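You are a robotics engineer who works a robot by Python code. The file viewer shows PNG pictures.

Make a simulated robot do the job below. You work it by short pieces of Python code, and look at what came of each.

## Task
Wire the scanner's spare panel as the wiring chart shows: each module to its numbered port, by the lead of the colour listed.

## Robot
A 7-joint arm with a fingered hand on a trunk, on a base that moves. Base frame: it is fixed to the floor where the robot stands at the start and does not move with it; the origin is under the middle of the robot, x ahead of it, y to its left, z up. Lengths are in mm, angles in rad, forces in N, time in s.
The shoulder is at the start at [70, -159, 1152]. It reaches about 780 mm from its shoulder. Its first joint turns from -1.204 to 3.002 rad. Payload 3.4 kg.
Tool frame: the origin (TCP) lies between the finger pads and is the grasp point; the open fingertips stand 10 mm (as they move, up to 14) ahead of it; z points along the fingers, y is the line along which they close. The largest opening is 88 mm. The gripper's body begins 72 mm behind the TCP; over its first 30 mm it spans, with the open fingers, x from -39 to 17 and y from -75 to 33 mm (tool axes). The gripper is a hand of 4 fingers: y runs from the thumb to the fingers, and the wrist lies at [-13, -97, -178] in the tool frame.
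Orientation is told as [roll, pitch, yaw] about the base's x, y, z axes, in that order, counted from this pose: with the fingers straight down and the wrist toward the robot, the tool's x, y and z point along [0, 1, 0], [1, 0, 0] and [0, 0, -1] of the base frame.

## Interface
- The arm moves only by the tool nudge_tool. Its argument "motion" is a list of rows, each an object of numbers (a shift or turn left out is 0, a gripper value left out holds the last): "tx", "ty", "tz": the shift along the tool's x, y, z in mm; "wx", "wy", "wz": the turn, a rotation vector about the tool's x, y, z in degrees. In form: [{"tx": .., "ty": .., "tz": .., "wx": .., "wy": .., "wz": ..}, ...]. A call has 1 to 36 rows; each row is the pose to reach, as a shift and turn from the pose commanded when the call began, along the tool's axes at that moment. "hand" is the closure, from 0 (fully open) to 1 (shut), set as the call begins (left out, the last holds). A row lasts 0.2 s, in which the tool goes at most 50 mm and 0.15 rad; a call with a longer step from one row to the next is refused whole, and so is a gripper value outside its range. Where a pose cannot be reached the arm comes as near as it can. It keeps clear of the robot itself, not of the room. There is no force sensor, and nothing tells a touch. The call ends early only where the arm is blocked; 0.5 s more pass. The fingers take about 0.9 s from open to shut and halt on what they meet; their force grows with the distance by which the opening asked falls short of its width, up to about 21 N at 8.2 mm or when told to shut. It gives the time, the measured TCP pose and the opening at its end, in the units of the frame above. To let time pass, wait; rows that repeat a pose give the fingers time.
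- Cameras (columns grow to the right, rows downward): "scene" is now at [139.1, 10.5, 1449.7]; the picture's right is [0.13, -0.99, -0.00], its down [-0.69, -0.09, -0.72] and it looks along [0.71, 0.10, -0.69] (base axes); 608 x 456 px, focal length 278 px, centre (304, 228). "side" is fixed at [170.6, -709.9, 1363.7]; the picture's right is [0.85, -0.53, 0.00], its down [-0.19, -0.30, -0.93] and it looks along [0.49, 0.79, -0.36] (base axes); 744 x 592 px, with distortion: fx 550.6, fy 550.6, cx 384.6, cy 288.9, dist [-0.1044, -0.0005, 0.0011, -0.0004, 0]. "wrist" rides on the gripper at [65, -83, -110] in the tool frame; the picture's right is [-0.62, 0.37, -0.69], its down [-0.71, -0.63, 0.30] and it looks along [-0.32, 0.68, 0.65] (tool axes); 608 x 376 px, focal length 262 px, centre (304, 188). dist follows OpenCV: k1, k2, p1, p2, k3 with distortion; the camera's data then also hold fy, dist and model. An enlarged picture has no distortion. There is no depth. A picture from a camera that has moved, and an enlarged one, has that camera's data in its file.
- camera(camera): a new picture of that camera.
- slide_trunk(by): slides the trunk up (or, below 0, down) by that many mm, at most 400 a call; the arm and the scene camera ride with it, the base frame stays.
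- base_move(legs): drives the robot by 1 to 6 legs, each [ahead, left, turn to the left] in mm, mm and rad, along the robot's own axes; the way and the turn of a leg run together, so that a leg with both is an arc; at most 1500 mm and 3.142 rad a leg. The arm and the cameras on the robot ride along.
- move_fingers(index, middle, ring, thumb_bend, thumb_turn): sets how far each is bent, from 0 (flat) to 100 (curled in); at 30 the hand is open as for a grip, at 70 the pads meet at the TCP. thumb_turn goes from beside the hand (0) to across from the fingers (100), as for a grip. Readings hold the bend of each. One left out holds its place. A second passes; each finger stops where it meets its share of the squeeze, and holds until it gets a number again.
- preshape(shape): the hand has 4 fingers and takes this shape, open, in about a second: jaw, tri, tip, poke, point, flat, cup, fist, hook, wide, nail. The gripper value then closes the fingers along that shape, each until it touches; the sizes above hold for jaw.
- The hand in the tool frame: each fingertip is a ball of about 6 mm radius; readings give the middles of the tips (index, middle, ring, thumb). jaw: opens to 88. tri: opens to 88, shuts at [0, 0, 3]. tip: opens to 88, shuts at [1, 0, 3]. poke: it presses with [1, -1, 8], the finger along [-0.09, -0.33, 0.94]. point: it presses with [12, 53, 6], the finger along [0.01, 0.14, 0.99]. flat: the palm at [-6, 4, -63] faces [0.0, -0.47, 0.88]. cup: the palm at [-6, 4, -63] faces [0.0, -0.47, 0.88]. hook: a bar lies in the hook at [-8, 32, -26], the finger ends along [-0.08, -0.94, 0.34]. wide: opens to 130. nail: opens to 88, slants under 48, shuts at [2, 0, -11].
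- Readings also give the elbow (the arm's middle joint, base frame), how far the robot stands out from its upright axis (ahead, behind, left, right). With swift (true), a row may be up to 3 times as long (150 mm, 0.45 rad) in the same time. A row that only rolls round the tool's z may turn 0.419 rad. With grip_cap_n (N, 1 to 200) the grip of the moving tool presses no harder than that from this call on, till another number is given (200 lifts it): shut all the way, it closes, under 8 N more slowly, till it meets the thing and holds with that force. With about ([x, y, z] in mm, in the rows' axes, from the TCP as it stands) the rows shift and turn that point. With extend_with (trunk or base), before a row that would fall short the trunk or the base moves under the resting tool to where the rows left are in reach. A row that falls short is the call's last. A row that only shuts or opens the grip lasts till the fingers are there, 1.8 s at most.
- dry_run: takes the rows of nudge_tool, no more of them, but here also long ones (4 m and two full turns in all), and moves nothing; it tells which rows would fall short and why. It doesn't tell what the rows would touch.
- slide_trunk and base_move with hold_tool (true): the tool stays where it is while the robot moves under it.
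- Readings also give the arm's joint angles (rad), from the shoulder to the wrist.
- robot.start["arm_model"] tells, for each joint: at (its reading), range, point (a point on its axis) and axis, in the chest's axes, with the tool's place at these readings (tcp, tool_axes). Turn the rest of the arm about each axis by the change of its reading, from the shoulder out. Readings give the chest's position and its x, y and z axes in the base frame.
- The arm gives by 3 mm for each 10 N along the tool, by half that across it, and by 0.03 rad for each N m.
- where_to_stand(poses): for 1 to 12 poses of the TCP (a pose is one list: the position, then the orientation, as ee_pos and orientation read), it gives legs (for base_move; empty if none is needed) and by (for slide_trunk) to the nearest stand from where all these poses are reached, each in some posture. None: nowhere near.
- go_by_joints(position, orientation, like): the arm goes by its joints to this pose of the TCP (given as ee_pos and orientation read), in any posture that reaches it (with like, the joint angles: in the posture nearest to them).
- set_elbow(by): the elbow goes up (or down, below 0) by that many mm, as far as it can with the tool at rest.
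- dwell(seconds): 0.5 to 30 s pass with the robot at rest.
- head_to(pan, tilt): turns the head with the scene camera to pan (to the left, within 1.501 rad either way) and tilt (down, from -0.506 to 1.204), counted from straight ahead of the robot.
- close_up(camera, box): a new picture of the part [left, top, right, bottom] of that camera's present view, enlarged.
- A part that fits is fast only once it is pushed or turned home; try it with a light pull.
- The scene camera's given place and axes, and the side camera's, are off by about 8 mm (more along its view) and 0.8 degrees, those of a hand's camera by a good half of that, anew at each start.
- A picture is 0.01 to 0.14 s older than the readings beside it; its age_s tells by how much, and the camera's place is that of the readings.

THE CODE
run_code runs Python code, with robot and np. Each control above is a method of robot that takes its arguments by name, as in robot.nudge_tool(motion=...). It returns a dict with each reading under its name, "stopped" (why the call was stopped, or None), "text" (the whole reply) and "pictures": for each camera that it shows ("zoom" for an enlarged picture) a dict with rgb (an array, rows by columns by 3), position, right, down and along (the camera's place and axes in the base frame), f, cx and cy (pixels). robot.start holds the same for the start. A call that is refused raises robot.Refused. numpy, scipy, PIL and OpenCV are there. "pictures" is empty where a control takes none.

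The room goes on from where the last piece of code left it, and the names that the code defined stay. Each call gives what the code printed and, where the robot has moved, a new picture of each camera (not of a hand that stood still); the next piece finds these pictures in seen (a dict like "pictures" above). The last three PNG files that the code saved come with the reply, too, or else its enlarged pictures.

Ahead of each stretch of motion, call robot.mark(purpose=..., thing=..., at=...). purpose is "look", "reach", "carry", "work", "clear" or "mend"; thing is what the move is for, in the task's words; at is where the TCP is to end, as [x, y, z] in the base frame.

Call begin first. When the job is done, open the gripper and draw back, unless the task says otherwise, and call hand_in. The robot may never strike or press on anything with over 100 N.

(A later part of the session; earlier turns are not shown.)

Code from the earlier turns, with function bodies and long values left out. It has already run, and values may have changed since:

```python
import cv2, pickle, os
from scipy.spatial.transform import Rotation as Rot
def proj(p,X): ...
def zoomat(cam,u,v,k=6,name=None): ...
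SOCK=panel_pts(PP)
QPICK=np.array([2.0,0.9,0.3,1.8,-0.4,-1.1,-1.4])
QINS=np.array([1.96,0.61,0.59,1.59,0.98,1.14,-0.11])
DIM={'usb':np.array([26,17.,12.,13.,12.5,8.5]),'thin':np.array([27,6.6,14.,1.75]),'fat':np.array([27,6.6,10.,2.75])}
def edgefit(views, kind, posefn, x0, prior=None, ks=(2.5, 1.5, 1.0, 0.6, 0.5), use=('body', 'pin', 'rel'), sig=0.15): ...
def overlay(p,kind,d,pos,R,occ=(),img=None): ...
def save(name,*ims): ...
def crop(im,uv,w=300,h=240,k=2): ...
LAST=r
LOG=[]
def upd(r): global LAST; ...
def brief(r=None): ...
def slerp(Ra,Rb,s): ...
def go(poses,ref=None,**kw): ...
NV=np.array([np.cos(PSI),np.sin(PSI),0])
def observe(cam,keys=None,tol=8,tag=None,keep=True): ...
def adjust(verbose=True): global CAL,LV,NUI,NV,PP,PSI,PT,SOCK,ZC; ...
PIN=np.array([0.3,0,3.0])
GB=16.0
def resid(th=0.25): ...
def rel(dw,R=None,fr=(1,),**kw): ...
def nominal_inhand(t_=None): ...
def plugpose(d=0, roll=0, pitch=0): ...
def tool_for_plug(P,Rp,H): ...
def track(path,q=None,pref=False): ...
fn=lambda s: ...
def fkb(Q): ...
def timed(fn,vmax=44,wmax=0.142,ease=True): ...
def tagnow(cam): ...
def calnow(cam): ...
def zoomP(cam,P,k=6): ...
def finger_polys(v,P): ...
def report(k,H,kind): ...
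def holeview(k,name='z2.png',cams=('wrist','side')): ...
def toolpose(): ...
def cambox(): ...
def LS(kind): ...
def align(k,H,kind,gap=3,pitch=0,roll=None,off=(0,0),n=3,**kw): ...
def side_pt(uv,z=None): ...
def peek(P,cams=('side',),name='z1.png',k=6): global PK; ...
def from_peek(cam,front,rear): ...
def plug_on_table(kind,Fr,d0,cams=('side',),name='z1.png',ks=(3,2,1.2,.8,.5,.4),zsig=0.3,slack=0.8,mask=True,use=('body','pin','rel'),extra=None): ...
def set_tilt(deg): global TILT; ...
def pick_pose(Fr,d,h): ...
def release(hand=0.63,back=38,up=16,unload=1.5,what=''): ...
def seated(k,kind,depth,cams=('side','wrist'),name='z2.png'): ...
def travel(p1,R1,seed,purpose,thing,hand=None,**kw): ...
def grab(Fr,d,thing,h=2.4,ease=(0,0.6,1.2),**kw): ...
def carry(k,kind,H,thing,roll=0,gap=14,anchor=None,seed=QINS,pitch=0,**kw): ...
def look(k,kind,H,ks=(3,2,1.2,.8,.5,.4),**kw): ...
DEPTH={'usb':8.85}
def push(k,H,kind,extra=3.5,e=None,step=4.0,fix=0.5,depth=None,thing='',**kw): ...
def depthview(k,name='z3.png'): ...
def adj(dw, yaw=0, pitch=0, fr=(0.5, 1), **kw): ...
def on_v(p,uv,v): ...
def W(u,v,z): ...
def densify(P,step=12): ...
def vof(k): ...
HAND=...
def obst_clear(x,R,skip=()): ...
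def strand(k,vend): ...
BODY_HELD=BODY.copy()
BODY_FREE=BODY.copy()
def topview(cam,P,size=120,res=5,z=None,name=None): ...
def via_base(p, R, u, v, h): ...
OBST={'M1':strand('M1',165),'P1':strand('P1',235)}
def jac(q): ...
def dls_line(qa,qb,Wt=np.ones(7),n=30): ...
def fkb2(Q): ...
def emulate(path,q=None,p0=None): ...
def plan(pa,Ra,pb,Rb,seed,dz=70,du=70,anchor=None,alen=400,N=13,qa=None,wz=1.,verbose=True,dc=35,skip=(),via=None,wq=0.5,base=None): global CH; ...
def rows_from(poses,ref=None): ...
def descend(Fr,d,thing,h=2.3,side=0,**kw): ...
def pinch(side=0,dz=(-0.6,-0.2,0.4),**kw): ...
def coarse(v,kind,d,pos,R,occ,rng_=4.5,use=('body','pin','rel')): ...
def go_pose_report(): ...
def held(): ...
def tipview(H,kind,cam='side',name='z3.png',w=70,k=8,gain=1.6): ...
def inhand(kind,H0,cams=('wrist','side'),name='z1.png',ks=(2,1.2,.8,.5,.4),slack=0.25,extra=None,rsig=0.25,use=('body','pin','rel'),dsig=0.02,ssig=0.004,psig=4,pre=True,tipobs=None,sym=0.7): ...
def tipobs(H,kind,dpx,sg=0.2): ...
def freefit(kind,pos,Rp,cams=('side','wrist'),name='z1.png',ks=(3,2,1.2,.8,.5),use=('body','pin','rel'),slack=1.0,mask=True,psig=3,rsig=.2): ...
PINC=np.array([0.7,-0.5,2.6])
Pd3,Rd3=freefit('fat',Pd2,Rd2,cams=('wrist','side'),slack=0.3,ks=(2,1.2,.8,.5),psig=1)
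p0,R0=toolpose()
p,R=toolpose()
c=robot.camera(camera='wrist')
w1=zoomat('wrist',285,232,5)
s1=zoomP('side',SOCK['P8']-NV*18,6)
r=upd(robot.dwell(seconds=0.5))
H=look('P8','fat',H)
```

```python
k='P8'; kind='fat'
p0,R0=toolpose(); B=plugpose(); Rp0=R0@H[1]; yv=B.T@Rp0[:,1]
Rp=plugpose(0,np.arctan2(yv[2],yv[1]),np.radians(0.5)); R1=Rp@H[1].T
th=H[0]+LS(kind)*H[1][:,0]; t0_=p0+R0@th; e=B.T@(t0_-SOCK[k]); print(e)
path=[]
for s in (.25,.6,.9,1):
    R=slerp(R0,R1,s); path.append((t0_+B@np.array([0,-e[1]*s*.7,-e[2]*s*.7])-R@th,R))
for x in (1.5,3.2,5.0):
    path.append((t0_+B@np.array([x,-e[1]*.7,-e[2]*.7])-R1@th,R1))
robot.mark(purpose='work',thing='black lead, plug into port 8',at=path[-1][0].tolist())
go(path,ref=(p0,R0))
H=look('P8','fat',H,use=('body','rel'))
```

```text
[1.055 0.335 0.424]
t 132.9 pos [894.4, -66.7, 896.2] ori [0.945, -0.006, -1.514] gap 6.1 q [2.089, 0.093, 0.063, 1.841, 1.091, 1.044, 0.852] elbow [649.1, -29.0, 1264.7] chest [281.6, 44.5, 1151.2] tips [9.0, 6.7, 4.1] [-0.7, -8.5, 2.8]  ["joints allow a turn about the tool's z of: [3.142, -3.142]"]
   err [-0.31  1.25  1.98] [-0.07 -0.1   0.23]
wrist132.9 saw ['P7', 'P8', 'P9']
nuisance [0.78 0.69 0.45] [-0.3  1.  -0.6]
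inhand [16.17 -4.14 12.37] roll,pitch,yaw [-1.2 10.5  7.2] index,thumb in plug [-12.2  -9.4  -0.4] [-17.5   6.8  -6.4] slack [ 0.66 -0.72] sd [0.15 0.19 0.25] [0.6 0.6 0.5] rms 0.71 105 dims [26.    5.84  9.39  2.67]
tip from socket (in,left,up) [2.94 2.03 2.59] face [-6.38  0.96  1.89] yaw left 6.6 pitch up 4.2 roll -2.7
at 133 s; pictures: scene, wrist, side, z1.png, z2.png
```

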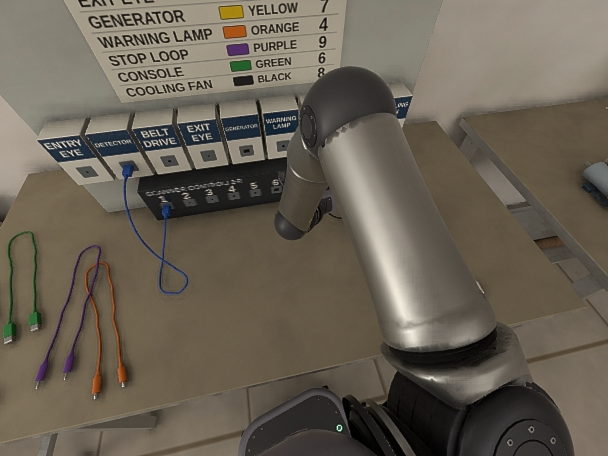

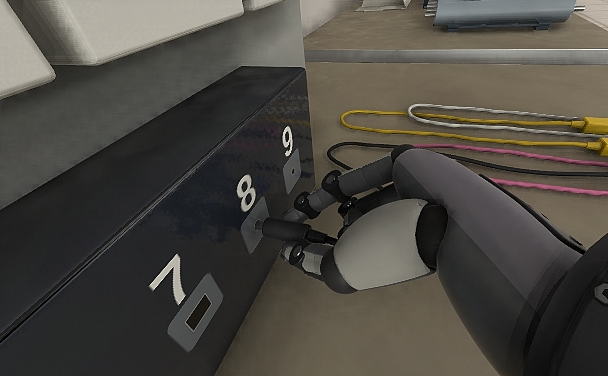

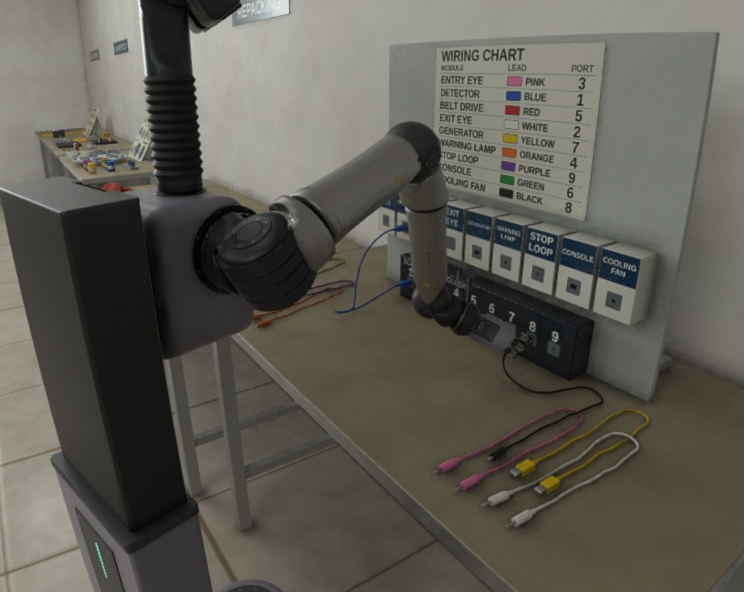

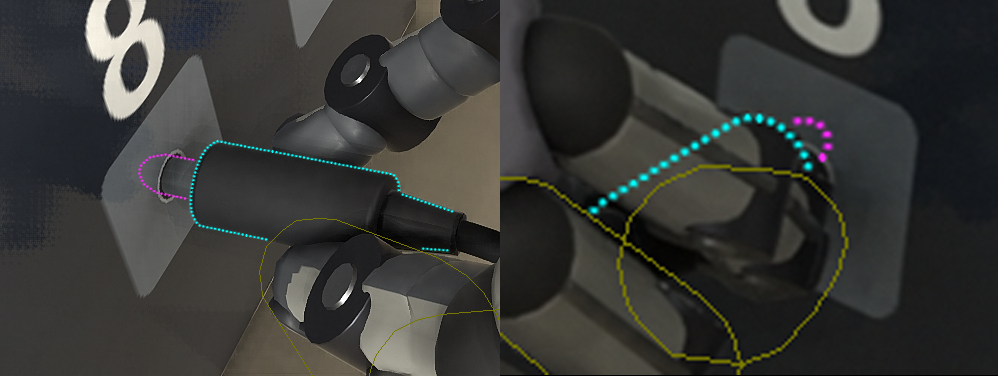

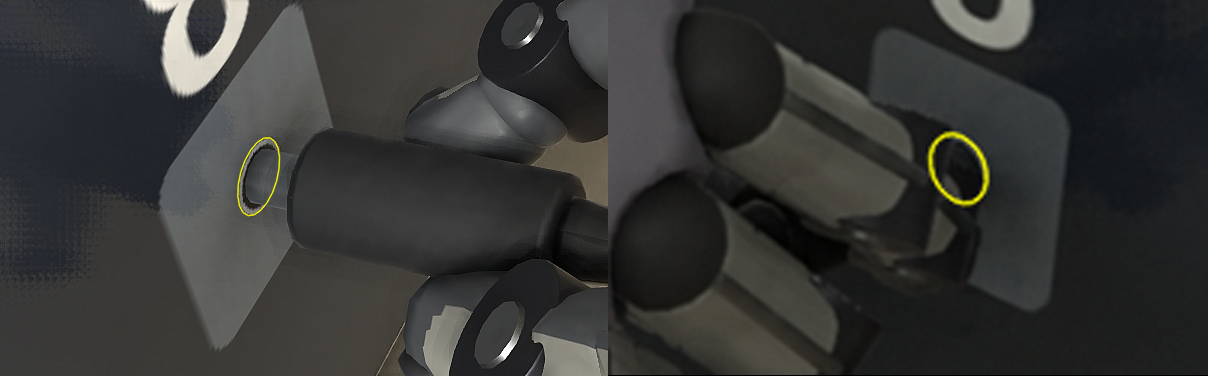

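```python
def insock(k,kind,depth,cams=('wrist',),name='z2.png',sl=0.25,obs=True,ang=(0,0)):
    if obs and 'wrist' in cams:
        g=observe('wrist',tol=5)
        if g: adjust(False)
    V=[zoomP(c_,SOCK[k]-NV*18,6 if c_!='wrist' else 4) for c_ in cams]; B=plugpose(); n=len(V); L=LS(kind)
    V=[(v,list(finger_polys(v,SOCK[k])) if np.linalg.norm(toolpose()[0]-SOCK[k])<120 else []) for v in V]
    def pf_(x,i):
        Rr=B@Rot.from_rotvec([0,-x[1],x[2]]).as_matrix()
        return SOCK[k]+NV*1.5+Rr[:,0]*(x[0]-1.5-L)+x[3+2*i]*V[i][0]['right']+x[4+2*i]*V[i][0]['down'],Rr,DIM[kind]
    x,sd,rms,m=edgefit(V,kind,pf_,np.r_[depth,np.radians(ang),np.zeros(2*n)],prior=lambda x:np.r_[x[1:3]/.1,x[3:]/sl],ks=(2.5,1.8,1.2,.7,.5),use=('body','rel'))
    P,Rr,_=pf_(np.r_[x[:3],np.zeros(2*n)],0); p,R=toolpose(); H=(R.T@(P-p),R.T@Rr); tips=np.array(LAST['fingertips'])
    print('insock',k,'depth %.2f gap %.2f'%(x[0],L-x[0]),'pitch up,yaw left',np.degrees(x[1:3]).round(1),'slack',x[3:].round(2),'rms %.2f'%rms,m,'index,thumb in plug',(H[1].T@(tips[0]-H[0])).round(1),(H[1].T@(tips[3]-H[0])).round(1))
    ims=[]
    for i,(v,oc) in enumerate(V):
        pos,Rr,dd=pf_(x,i); im=overlay(v,kind,dd,pos,Rr,occ=oc); ims.append(im if cams[i]=='wrist' else crop(im,proj(v,SOCK[k]-NV*18),200,125,3))
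    save(name,*ims); insock.x=x; return H
Hs=insock('P8','fat',4)
for l in LOG[-32:]:
    print(l['t'],l['finger_gap'],l['bend'],l['fingertips'][0],l['fingertips'][3])
```

```text
wrist132.9 saw ['P7', 'P8', 'P9']
insock P8 depth 3.39 gap 6.02 pitch up,yaw left [-1.9  2. ] slack [-0.04  0.07] rms 0.47 64 index,thumb in plug [-11.7  -9.1   0.4] [-17.5   6.3  -7. ]
40.8 10.0 [67.0, 100.0, 100.0, 64.0, 100.0] [1.2, 9.3, 2.8] [0.9, -13.1, 2.9]
44.1 8.8 [66.0, 100.0, 100.0, 64.0, 100.0] [1.2, 9.3, 2.8] [-0.8, -10.6, 2.0]
45.1 7.9 [66.0, 100.0, 100.0, 64.0, 100.0] [0.9, 10.2, 3.0] [-0.8, -10.6, 2.0]
45.9 8.0 [66.0, 100.0, 100.0, 64.0, 100.0] [0.9, 10.2, 3.0] [-0.8, -10.6, 2.0]
46.8 8.0 [66.0, 100.0, 100.0, 64.0, 100.0] [0.9, 10.2, 3.0] [-0.8, -10.6, 2.0]
47.8 8.4 [66.0, 100.0, 100.0, 64.0, 100.0] [0.4, 9.8, 2.7] [3.2, -11.6, 1.6]
49.7 32.6 [54.0, 93.0, 95.0, 55.0, 100.0] [0.1, 21.9, 3.9] [-0.9, -23.6, 1.0]
54.0 27.6 [57.0, 93.0, 95.0, 59.0, 100.0] [1.0, 20.3, 3.2] [0.1, -20.4, 3.5]
55.2 27.6 [57.0, 93.0, 95.0, 59.0, 100.0] [1.0, 20.3, 3.2] [0.1, -20.4, 3.5]
56.2 8.3 [64.0, 93.0, 95.0, 67.0, 100.0] [0.1, 10.6, 4.0] [0.3, -10.5, 3.5]
57.5 8.4 [67.0, 100.0, 100.0, 67.0, 100.0] [1.0, 9.6, 3.0] [-2.9, -7.9, 1.9]
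58.3 8.4 [66.0, 100.0, 100.0, 68.0, 100.0] [1.0, 9.6, 3.0] [-3.3, -7.3, 2.2]
60.5 7.8 [66.0, 100.0, 100.0, 68.0, 100.0] [1.0, 9.6, 3.0] [-2.3, -7.3, 2.3]
62.0 28.5 [57.0, 93.0, 95.0, 56.0, 100.0] [0.1, 20.4, 3.9] [-0.3, -21.1, 2.3]
68.5 21.0 [60.0, 93.0, 95.0, 60.0, 100.0] [-0.8, 17.3, 3.2] [0.5, -17.2, 2.1]
70.7 21.0 [60.0, 93.0, 95.0, 60.0, 100.0] [-0.8, 17.3, 3.2] [0.5, -17.2, 2.1]
72.0 21.0 [60.0, 93.0, 95.0, 60.0, 100.0] [-0.8, 17.3, 3.2] [0.5, -17.2, 2.1]
73.9 21.1 [60.0, 93.0, 95.0, 60.0, 100.0] [-0.8, 17.3, 3.2] [0.5, -17.2, 2.1]
75.1 8.2 [68.0, 95.0, 97.0, 65.0, 100.0] [0.7, 7.6, 3.3] [-0.2, -11.1, 1.8]
81.3 0.7 [77.0, 98.0, 100.0, 85.0, 100.0] [4.0, -12.7, -3.8] [-4.6, 10.5, -4.8]
86.5 23.6 [59.0, 93.0, 95.0, 60.0, 100.0] [-0.2, 17.5, 3.0] [0.2, -18.5, 1.9]
87.5 23.8 [59.0, 93.0, 95.0, 59.0, 100.0] [-0.2, 17.5, 3.0] [0.2, -18.5, 1.9]
89.0 8.9 [68.0, 95.0, 97.0, 66.0, 100.0] [0.8, 9.9, 3.1] [1.2, -10.8, 1.6]
90.4 7.4 [66.0, 99.0, 100.0, 66.0, 100.0] [1.2, 10.3, 2.3] [0.4, -10.8, 2.9]
95.3 8.4 [66.0, 98.0, 100.0, 66.0, 100.0] [1.2, 10.3, 2.3] [1.7, -9.7, 1.5]
96.3 8.2 [66.0, 97.0, 99.0, 66.0, 100.0] [1.0, 9.6, 4.3] [1.7, -9.7, 1.5]
98.1 3.6 [70.0, 96.0, 98.0, 67.0, 100.0] [1.3, 5.2, 3.1] [1.1, -6.4, 1.0]
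100.5 19.1 [58.0, 93.0, 95.0, 61.0, 100.0] [0.3, 17.6, 3.3] [0.0, -19.5, 3.2]
101.4 19.1 [58.0, 93.0, 95.0, 61.0, 100.0] [0.3, 17.6, 3.3] [0.0, -19.5, 3.2]
103.1 6.1 [68.0, 99.0, 99.0, 66.0, 100.0] [8.6, 7.2, 4.3] [1.1, -10.0, 1.8]
119.3 6.1 [68.0, 100.0, 100.0, 67.0, 100.0] [8.6, 7.2, 4.3] [-1.2, -9.2, 2.2]
132.9 6.1 [68.0, 100.0, 100.0, 67.0, 100.0] [9.0, 6.7, 4.1] [-0.7, -8.5, 2.8]
at 133 s; pictures: z2.png
```

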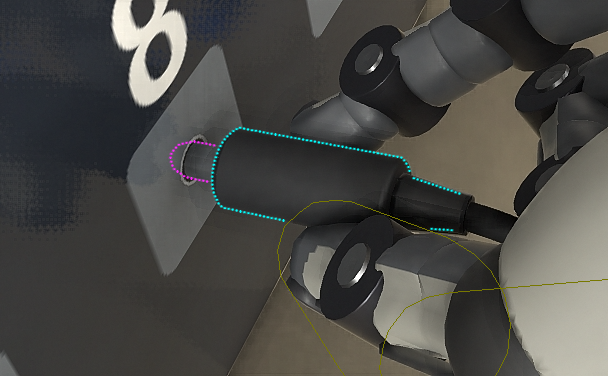

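```python
p0,R0=toolpose()
robot.mark(purpose='work',thing='black lead, plug into port 8',at=(p0+NV*9).tolist())
adj([9,0.4,-0.5],fr=(.3,.65,1))
Hs=insock('P8','fat',7.5)
depthview('P8')
```

```text
t 134.1 pos [900.4, -67.0, 894.2] ori [0.945, -0.007, -1.516] gap 6.1 q [2.077, 0.094, 0.061, 1.806, 1.101, 1.033, 0.827] elbow [650.2, -28.8, 1262.1] chest [281.1, 44.0, 1151.2] tips [7.4, 6.7, 4.3] [-1.9, -7.9, 0.7]  ["joints allow a turn about the tool's z of: [3.142, -3.316]"]
   went [ 8.05 -1.48  1.63]
wrist134.1 saw ['P7', 'P9']
insock P8 depth 9.35 gap 0.06 pitch up,yaw left [0.3 4.4] slack [ 0.   -0.17] rms 0.36 65 index,thumb in plug [-11.9  -9.1  -0.5] [-19.    6.1  -6. ]
at 134 s; pictures: scene, wrist, side, z2.png, z3.png
```

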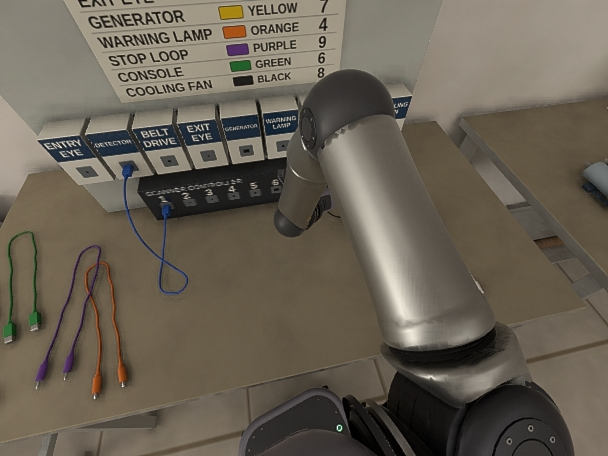

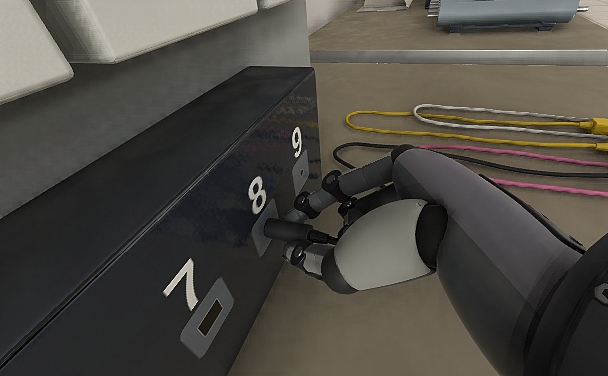

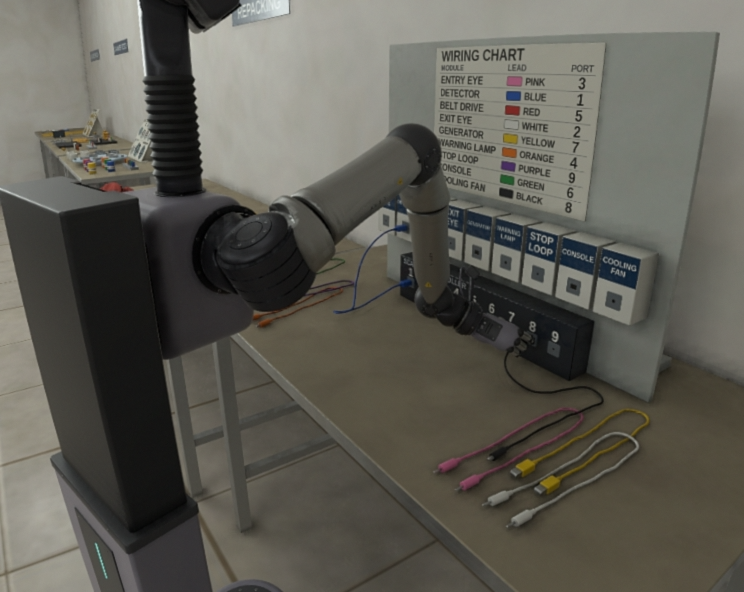

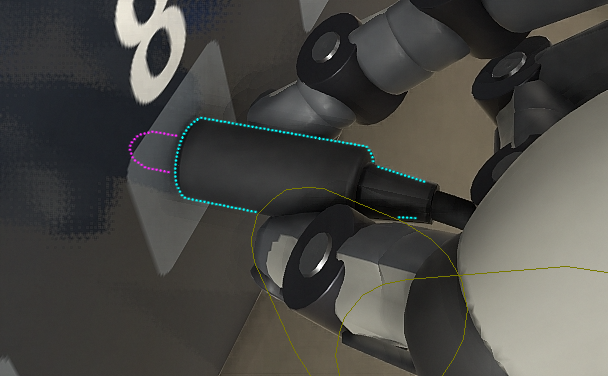

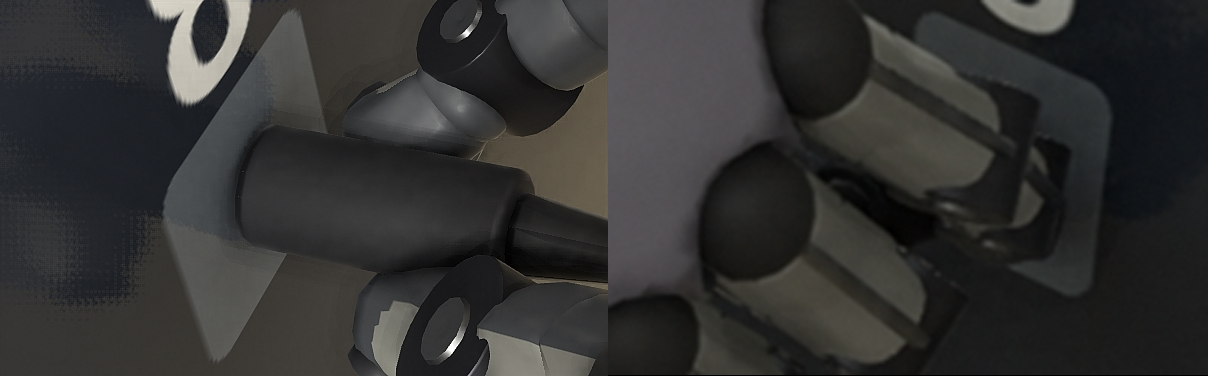

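```python
p0,R0=toolpose()
robot.mark(purpose='work',thing='black lead, light pull at port 8',at=(p0-NV*4).tolist())
adj([-4.6,0,0],fr=(.6,1))
Hs=insock('P8','fat',9)
```

```text
t 134.8 pos [900.7, -67.8, 895.8] ori [0.943, -0.007, -1.513] gap 6.1 q [2.082, 0.094, 0.061, 1.817, 1.096, 1.037, 0.833] elbow [646.8, -28.9, 1261.6] chest [282.1, 43.6, 1151.5] tips [8.7, 7.3, 3.6] [-1.9, -7.9, 0.7]  ["joints allow a turn about the tool's z of: [3.142, -4.014]"]
   went [-1.11 -0.34  1.21]
wrist134.8 saw ['P7', 'P9']
insock P8 depth 9.39 gap 0.02 pitch up,yaw left [-0.4  3.8] slack [-0.   -0.19] rms 0.39 65 index,thumb in plug [-12.3  -9.7   1. ] [-19.7   6.1  -6.1]
at 135 s; pictures: scene, wrist, side, z2.png
```

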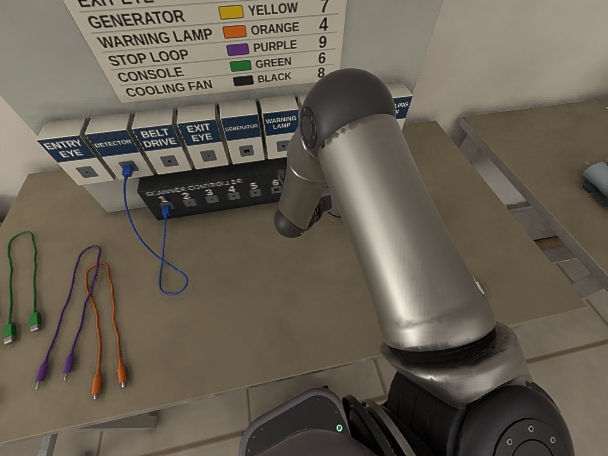

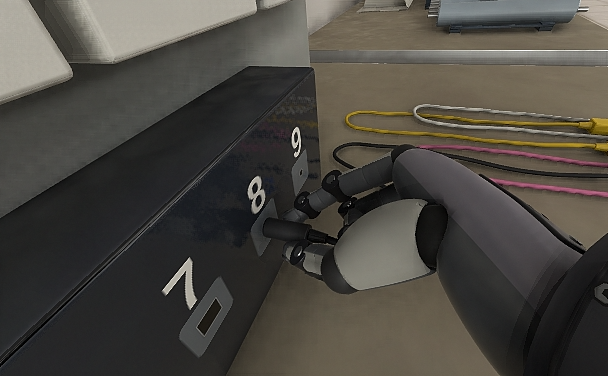

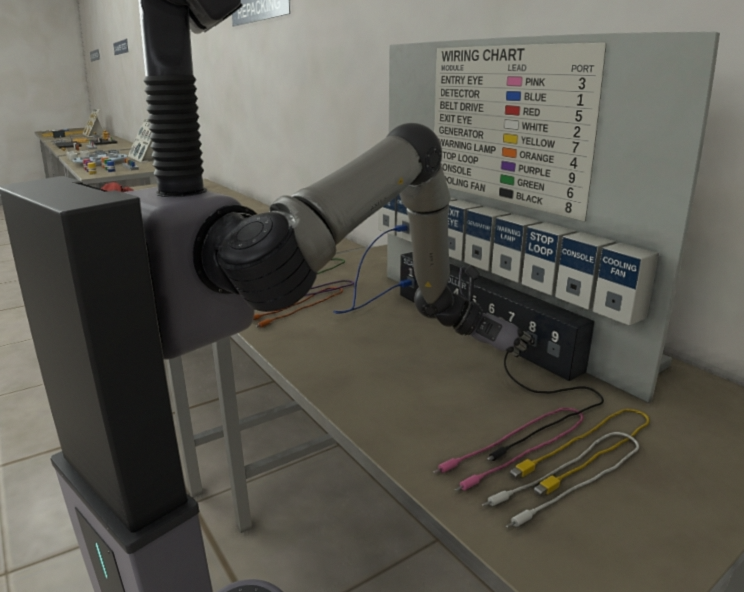

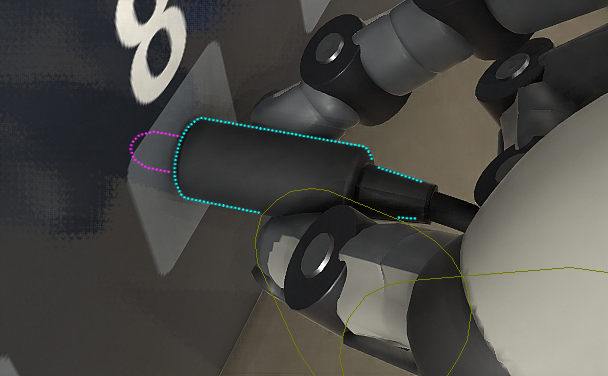

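```python
DEPTH['fat']=9.4
release(hand=0.66,back=38,up=22,unload=1.2,what='black lead, plug in port 8')
print(set(l.get('shape') for l in LOG))
Hs=insock('P8','fat',9,cams=('wrist',))
F0=np.array([650.8,-250.6,ZC])
FrK,dK=plug_on_table('fat',F0,np.radians(-176.4),cams=('side',))
topview('side',W(-200,-300,ZC),size=360,res=2,name='z3.png')
```

```text
t 136.3 pos [864.5, -67.4, 916.3] ori [0.944, -0.007, -1.508] gap 31.3 q [2.196, 0.086, 0.073, 2.009, 1.075, 1.086, 0.908] elbow [635.5, -30.6, 1288.8] chest [281.9, 46.0, 1151.5] tips [-0.2, 21.1, 3.2] [0.3, -21.7, 2.0]  ["joints allow a turn about the tool's z of: [5.411, -3.665]"]
   err [ 3.56  3.04 -0.91] [ 0.07 -0.01  0.41]
{'tip'}
wrist136.3 saw ['P7', 'P9']
insock P8 depth 9.90 gap -0.50 pitch up,yaw left [8.1 1.3] slack [-0.05  0.07] rms 0.53 85 index,thumb in plug [-51.3 -20.1  23.1] [-51.   22.8  23.9]
plug [ 651.39 -252.76  855.61] uv [-278. -334.] deg -173.0 scale 0.003 slack [] sd [0.3  0.28 0.3  0.  ] rms 0.54 79
at 136 s; pictures: scene, wrist, side, z2.png, z1.png, z3.png
```

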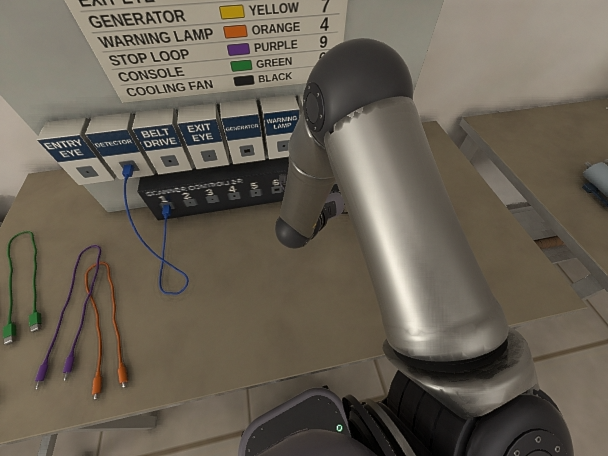

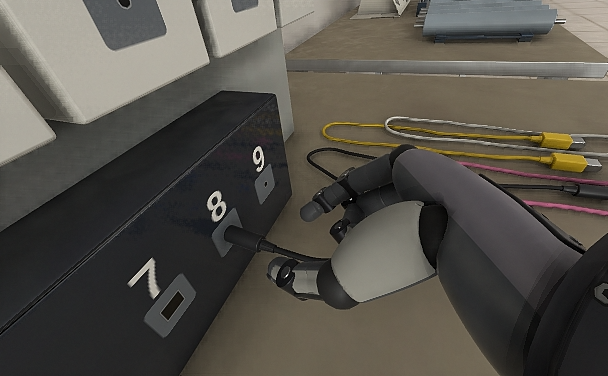

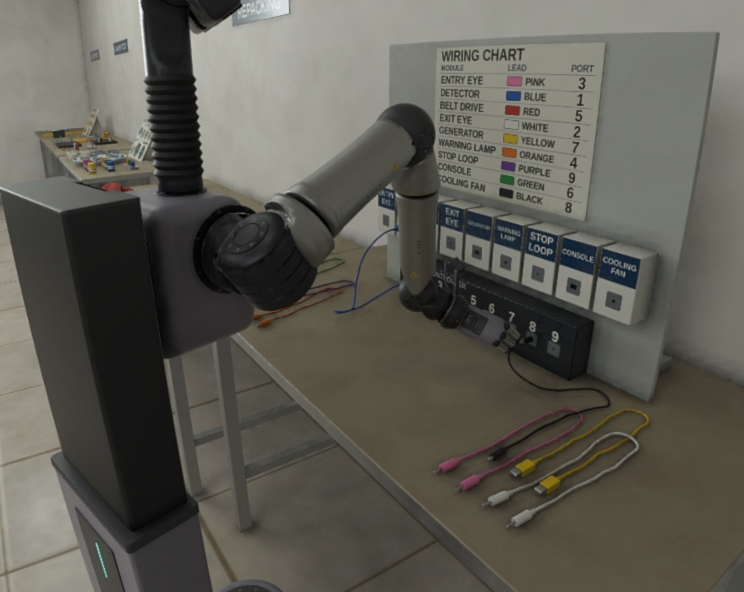

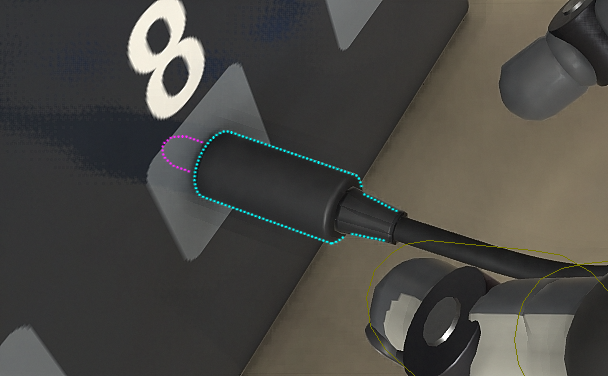

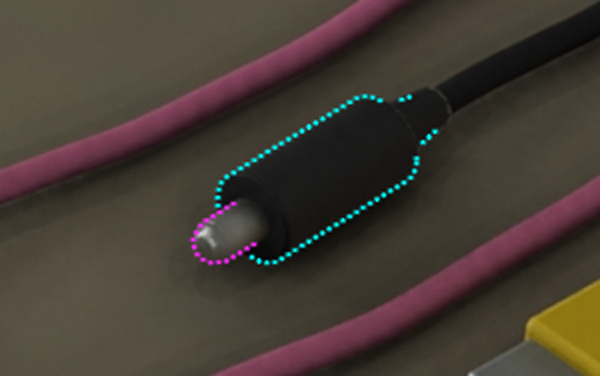

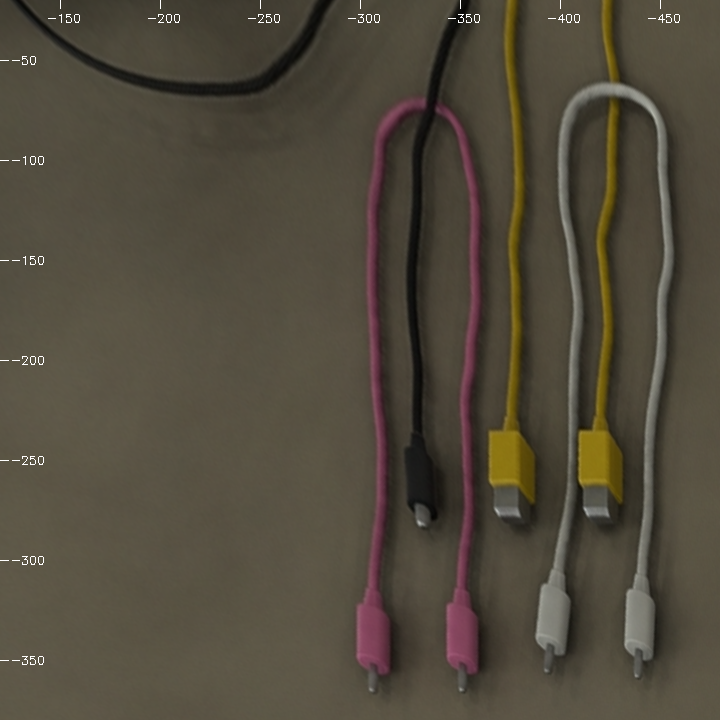

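```python
seated('P8','fat',9.4,cams=('side',),name='z1.png')
OBST['P8']=densify([W(0,-162,898.8),W(-40,-162,896),W(-75,-175,880),W(-85,-215,860),W(-55,-270,853)])
set_tilt(40)
BODY=BODY_FREE
QP3=np.array([1.6,1.26,1.02,1.83,2.35,1.3,2.01])
p1,R1=pick_pose(FrK,dK,32)
p0,R0=toolpose()
for seed in (QP3,QPICK):
    path=plan(p0,R0,p1,R1,seed,verbose=1)
    qa=plan.em[-1]
    Hn=nominal_inhand(); Rp=plugpose(); p2,R2=tool_for_plug(SOCK['M8']-NV*14-Rp[:,0]*LS('fat'),Rp,Hn)
    pa,Ra=pick_pose(FrK,dK,2)
    BODY=BODY_HELD
    path2=plan(pa,Ra,p2,R2,QINS,qa=qa,verbose=1,anchor=SOCK['P8']-NV*40,alen=420,skip=('P8',))
    BODY=BODY_FREE
```

```text
seated P8 depth 9.14 gap 0.26 pitch,yaw [-0.7  0.8] slack [0.05 0.13] rms 0.33 42
rows 28 cost 19.4 q end [2.22 1.23 0.13 1.26 2.68 1.65 1.5 ] emulated [2.22 1.23 0.13 1.26 2.69 1.65 1.5 ] min margin 0.18 min clear z 24 u 42 lead 19
   0 [ -59. -162.] 918.0 dir [0.97 0.03 0.26] clear z 46 u 42 lead 19 
   4 [ -96. -164.] 938.0 dir [ 0.84 -0.41  0.36] clear z 62 u 79 lead 47 
   8 [-122. -170.] 948.0 dir [ 0.51 -0.83  0.24] clear z 71 u 106 lead 69 
   12 [-148. -181.] 953.0 dir [ 0.07 -1.   -0.05] clear z 86 u 112 lead 90 
   16 [-177. -203.] 962.0 dir [-0.38 -0.86 -0.33] clear z 96 u 79 lead 119 
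   20 [-212. -243.] 978.0 dir [-0.75 -0.52 -0.41] clear z 112 u 70 lead 160 
   24 [-246. -313.] 946.0 dir [-0.97 -0.21 -0.11] clear z 80 u 70 lead 166 
   27 [-260. -333.] 890.0 dir [-0.99 -0.12  0.  ] clear z 24 u 80 lead 143 
rows 31 cost 10.2 q end [ 2.59  1.37  0.49  1.97  0.79  1.51 -0.5 ] emulated [ 2.6   1.36  0.48  1.97  0.79  1.51 -0.5 ] min margin 0.12 min clear z 4 u 1 lead 425
   0 [-258. -331.] 870.0 dir [-0.99 -0.13 -0.01] clear z 4 u 78 lead 460 cable 277
   5 [-219. -304.] 951.0 dir [-0.85 -0.24 -0.46] clear z 78 u 72 lead 453 cable 234
   10 [-184. -291.] 955.0 dir [-0.34 -0.42 -0.84] clear z 70 u 85 lead 441 cable 201
   15 [-158. -297.] 958.0 dir [ 0.27 -0.64 -0.72] clear z 77 u 108 lead 444 cable 189
   20 [-129. -307.] 980.0 dir [ 0.74 -0.6  -0.31] clear z 113 u 95 lead 457 cable 188
   25 [ -83. -314.] 1020.0 dir [ 0.97 -0.24  0.02] clear z 154 u 44 lead 438 cable 198
   30 [ -42. -320.] 1036.0 dir [ 1.    0.06 -0.  ] clear z 170 u 1 lead 425 cable 209
rows 28 cost 9.6 q end [ 2.23  1.08 -0.08  1.26 -0.27 -1.6  -1.77] emulated [ 2.23  1.09 -0.07  1.26 -0.27 -1.6  -1.77] min margin 0.29 min clear z 24 u 42 lead 19
   0 [ -58. -163.] 918.0 dir [0.97 0.08 0.22] clear z 47 u 42 lead 19 
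   4 [ -94. -169.] 931.0 dir [ 0.9   0.41 -0.16] clear z 64 u 79 lead 40 
   8 [-116. -190.] 939.0 dir [ 0.53  0.77 -0.35] clear z 72 u 93 lead 55 
   12 [-142. -219.] 948.0 dir [-0.    0.94 -0.33] clear z 82 u 85 lead 77 
   16 [-176. -255.] 961.0 dir [-0.52  0.84 -0.16] clear z 95 u 94 lead 113 
   20 [-213. -294.] 969.0 dir [-0.87  0.49  0.01] clear z 103 u 78 lead 146 
   24 [-250. -327.] 937.0 dir [-1.    0.01  0.08] clear z 70 u 71 lead 154 
   27 [-260. -333.] 890.0 dir [-0.99 -0.12  0.  ] clear z 24 u 80 lead 143 
rows 31 cost 18.7 q end [ 2.09  1.45  1.05  1.97  0.71  1.59 -0.58] emulated [ 2.08  1.45  1.06  1.97  0.71  1.59 -0.58] min margin 0.21 min clear z 4 u 1 lead 359
   0 [-257. -331.] 870.0 dir [-0.99 -0.1   0.  ] clear z 4 u 79 lead 460 cable 277
   5 [-199. -279.] 978.0 dir [-0.96  0.29 -0.06] clear z 113 u 87 lead 437 cable 213
   10 [-136. -215.] 996.0 dir [-0.67  0.72  0.19] clear z 83 u 92 lead 391 cable 146
   15 [ -97. -185.] 993.0 dir [-0.11  0.84  0.52] clear z 80 u 70 lead 359 cable 112
   20 [-103. -223.] 988.0 dir [0.49 0.78 0.39] clear z 112 u 78 lead 391 cable 125
   25 [-113. -282.] 1004.0 dir [ 0.89  0.45 -0.03] clear z 138 u 75 lead 447 cable 175
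   30 [ -42. -320.] 1036.0 dir [ 1.    0.06 -0.  ] clear z 170 u 1 lead 425 cable 209
at 136 s; pictures: z1.png
```

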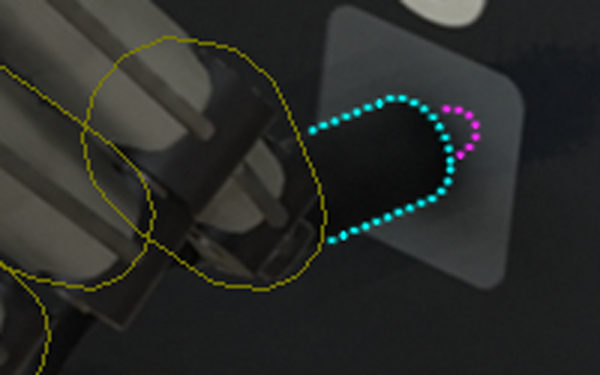

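```python
robot.mark(purpose='reach',thing='black lead, second plug',at=p1.tolist())
r=upd(robot.preshape(shape='nail')); brief()
BODY=BODY_FREE
ok=travel(p1,R1,QP3,'reach','black lead, second plug',hand=0.76,verbose=0.1)
print(LAST['fingertips'],LAST['bend'])
p,R=toolpose()
s1=zoomP('side',p,6); w1=zoomP('wrist',p+R@np.array([0,0,-5]),3.5); c1=zoomP('scene',p,6)
save('z1.png',s1['rgb'],w1['rgb']); save('z2.png',c1['rgb'])
```

```text
t 137.2 pos [864.3, -67.5, 916.3] ori [0.944, -0.009, -1.507] gap 75.3 q [2.196, 0.086, 0.075, 2.009, 1.077, 1.086, 0.908] elbow [635.5, -30.6, 1288.8] chest [281.9, 45.9, 1151.5] tips [-0.2, 49.7, 1.7] [0.3, -49.2, 1.4]  
rows 26 cost 6.9 q end [2.23 1.17 0.04 1.26 2.76 1.63 1.45] emulated [2.23 1.17 0.04 1.26 2.76 1.63 1.45] min margin 0.10 min clear z 24 u 43 lead 19
t 145.1 pos [668.5, -249.8, 889.8] ori [0.696, -0.003, 1.69] gap 22.4 q [2.248, 1.253, 0.14, 1.283, 2.655, 1.653, 1.534] elbow [562.0, -307.2, 1184.7] chest [282.4, 43.8, 1149.0] tips [1.9, 16.8, -9.9] [1.4, -18.5, -12.0]  ["joints allow a turn about the tool's z of: [1.745, -4.712]"]
   err [-0.91  0.74  0.09] [ 0.19 -0.1  -0.18]
[[1.9, 16.8, -9.9], [-6.4, -4.4, -39.9], [-21.6, -5.6, -46.3], [1.4, -18.5, -12.0]] [71.0, 94.0, 95.0, 50.0, 100.0]
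at 145 s; pictures: scene, wrist, side, z1.png, z2.png
```

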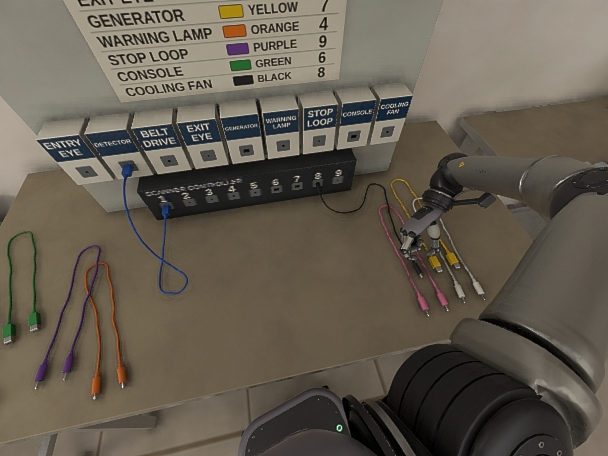

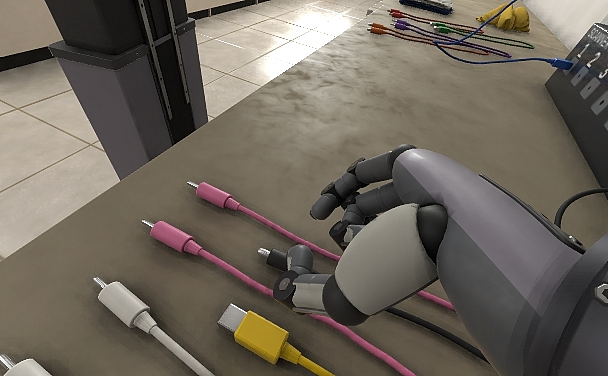

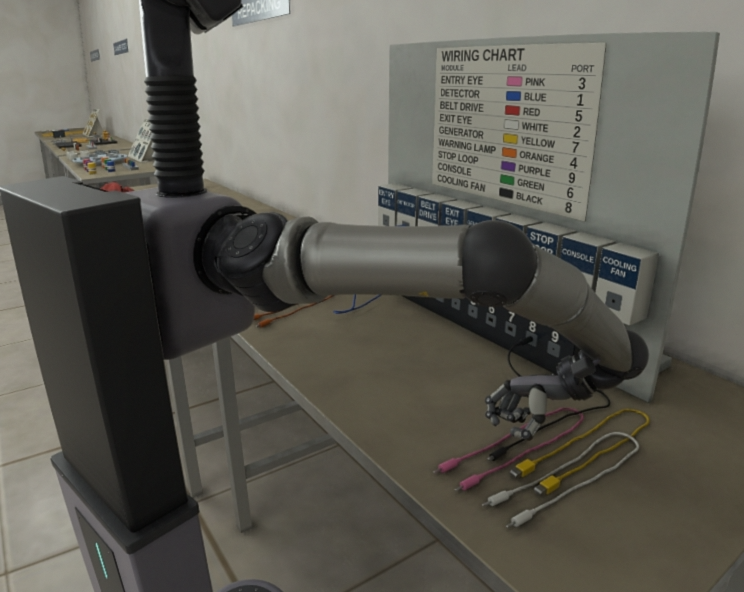

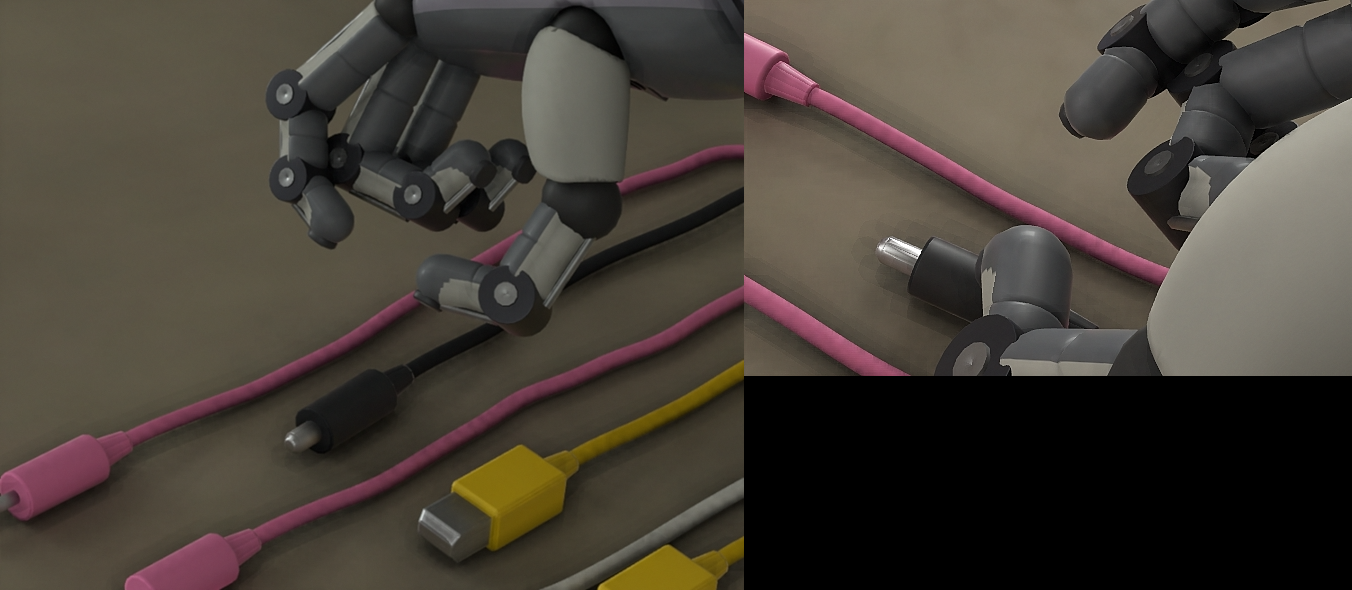

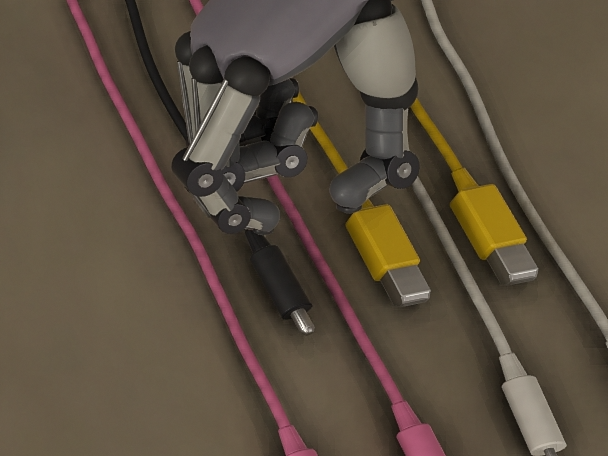

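```python
def ray_(v,uv):
    d=v['along']+(uv[0]-v['cx'])/v['f']*v['right']+(uv[1]-v['cy'])/v['f']*v['down']; return v['position'],d/np.linalg.norm(d)
def tri_(obs):
    A=np.zeros((3,3)); b=np.zeros(3)
    for v,uv in obs:
        o,d=ray_(v,uv); M=np.eye(3)-np.outer(d,d); A+=M; b+=M@o
    X=np.linalg.solve(A,b); return X,[np.linalg.norm(np.cross(X-ray_(v,uv)[0],ray_(v,uv)[1])).round(1) for v,uv in obs]
print(s1.keys())
p,R=toolpose()
for n,a,b in [('idxPIP',(286,93),(204,181)),('idxDIP',(288,177),(234,220)),('midPIP',(338,158),(232,178)),('midDIP',(413,194),(293,161)),('thIP',(505,294),(405,170)),('idxball',(333,222),(264,215)),('thball',(437,275),(347,191)),('idxnail',(328,247),(272,231)),('thnail',(416,297),(337,208))]:
    X,e=tri_([(s1,a),(c1,b)]); print(n,(R.T@(X-p)).round(1),'z',(X[2]-p[2]).round(1),e)
for i,t_ in enumerate(LAST['fingertips']):
    X=p+R@np.array(t_); print(i,t_,'z',(X[2]-p[2]).round(1),proj(s1,X).round(),proj(c1,X).round())
im=cv2.resize(np.clip(s1['rgb'][0:360,240:660].astype(float)*1.7,0,255).astype(np.uint8),None,fx=2.5,fy=2.5,interpolation=cv2.INTER_CUBIC)
im2=cv2.resize(np.clip(c1['rgb'][40:260,160:440].astype(float)*1.7,0,255).astype(np.uint8),None,fx=3.5,fy=3.5,interpolation=cv2.INTER_CUBIC)
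save('z1.png',im); save('z2.png',im2)
```

```text
dict_keys(['position', 'right', 'down', 'along', 'f', 'cx', 'cy', 'age_s', 'rgb', 'cam'])
idxPIP [  8.4  42.3 -32. ] z 30.0 [np.float64(0.6), np.float64(0.6)]
idxDIP [  6.6  30.9 -13.7] z 14.9 [np.float64(0.5), np.float64(0.5)]
midPIP [ -1.9  25.8 -25. ] z 18.0 [np.float64(0.1), np.float64(0.1)]
midDIP [ -1.1   2.1 -26.4] z 19.5 [np.float64(0.1), np.float64(0.1)]
thIP [  7.1 -36.3 -16.6] z 17.2 [np.float64(0.2), np.float64(0.2)]
idxball [  1.6  16.4 -10. ] z 8.8 [np.float64(0.3), np.float64(0.3)]
thball [  2.7 -16.  -11.9] z 10.9 [np.float64(0.3), np.float64(0.3)]
idxnail [ 2.3 14.  -3.7] z 4.4 [np.float64(0.6), np.float64(0.6)]
thnail [  0.7 -13.   -4.9] z 4.2 [np.float64(0.0), np.float64(0.0)]
0 [1.9, 16.8, -9.9] z 8.9 [330. 222.] [263. 215.]
1 [-6.4, -4.4, -39.9] z 26.5 [468. 165.] [299. 117.]
2 [-21.6, -5.6, -46.3] z 21.6 [510. 161.] [276.  89.]
3 [1.4, -18.5, -12.0] z 10.1 [446. 282.] [351. 187.]
at 145 s; pictures: z1.png, z2.png
```

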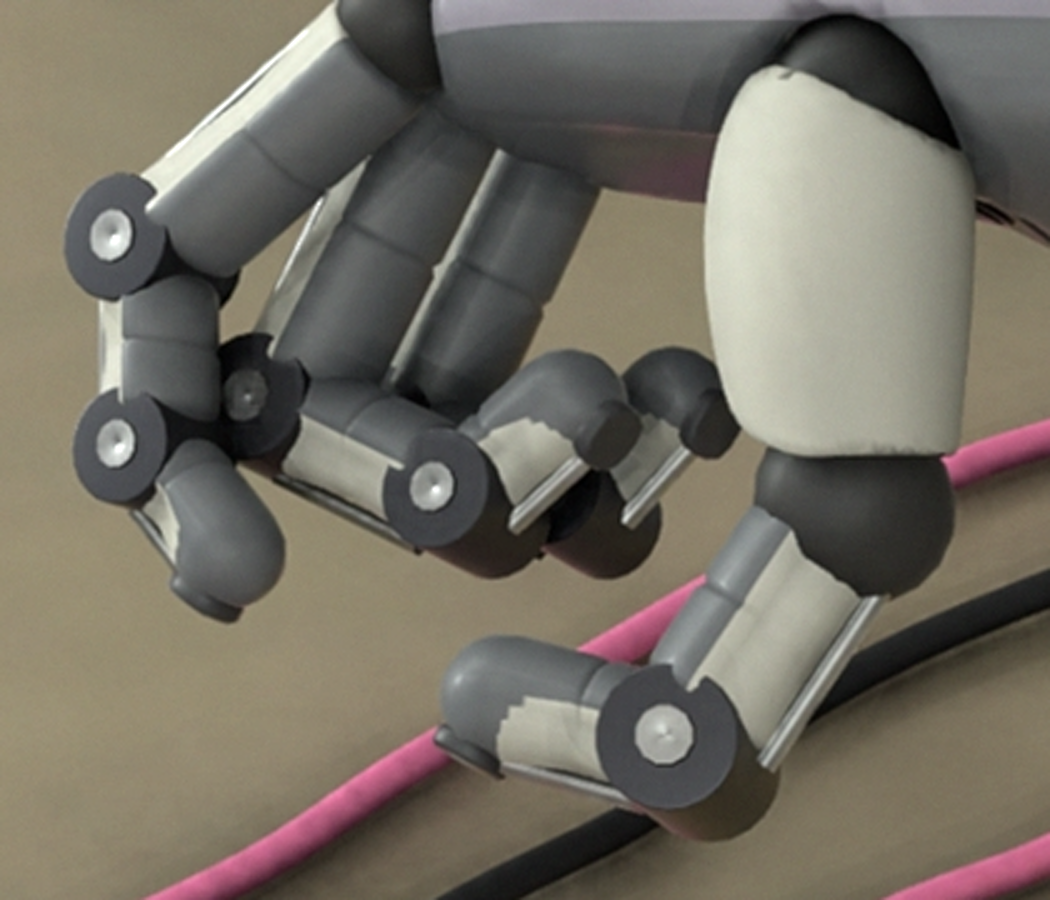

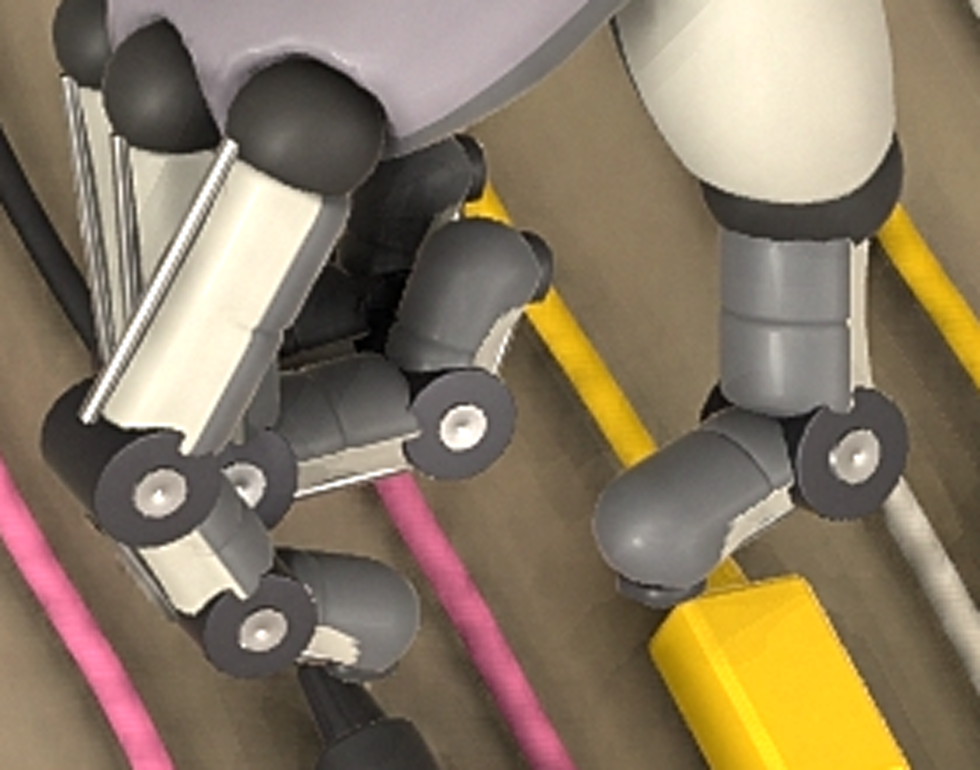

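```python
print(BODY_FREE); print(BODY_HELD); print(HAND); print(PINC,GB)
s2=zoomP('side',W(0,-300,1000),3); c2=zoomP('scene',W(0,-280,1000),3)
save('z1.png',s2['rgb'],c2['rgb'])
```

```text
[[   0.    0.    3.    9.]
 [   0.    0.    3.   14.]
 [ -22.   12.  -30.   18.]
 [  72.  -95. -122.   24.]
 [ -13.  -97. -178.   50.]
 [ -13.  -62. -128.   50.]
 [ -10.    5.  -75.   32.]
 [ -30.    0.  -14.    6.]]
[[  26.    0.   23.    6.]
 [   0.    0.    3.   14.]
 [ -22.   12.  -30.   18.]
 [  72.  -95. -122.   24.]
 [ -13.  -97. -178.   50.]
 [ -13.  -62. -128.   50.]
 [ -10.    5.  -75.   32.]
 [ -30.    0.  -14.    6.]]
[[   0.   17.    3.    7.]
 [   0.  -17.    3.    8.]
 [   2.   26.  -22.    9.]
 [   0.  -27.  -20.   10.]
 [   2.   28.  -50.    9.]
 [   2.  -35.  -50.   13.]
 [   5.  -38.  -75.   17.]
 [ -24.   20.  -31.    9.]
 [ -24.   -3.  -33.    9.]
 [  -9.   22.  -28.    9.]
 [  -9.   -2.  -30.    9.]
 [ -26.   22.  -55.    9.]
 [ -10.   24.  -55.    9.]
 [ -25.   15.  -78.   15.]
 [   3.   15.  -78.   15.]
 [ -12.  -12.  -92.   26.]
 [ -12.  -38. -108.   32.]
 [ -13.  -62. -130.   45.]
 [ -13.  -97. -178.   48.]
 [  69.  -92. -119.   19.]
 [  45.  -85. -128.   10.]
 [  25.  -78. -135.   10.]]
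[ 0.7 -0.5  2.6] 16.0
at 145 s; pictures: z1.png
```

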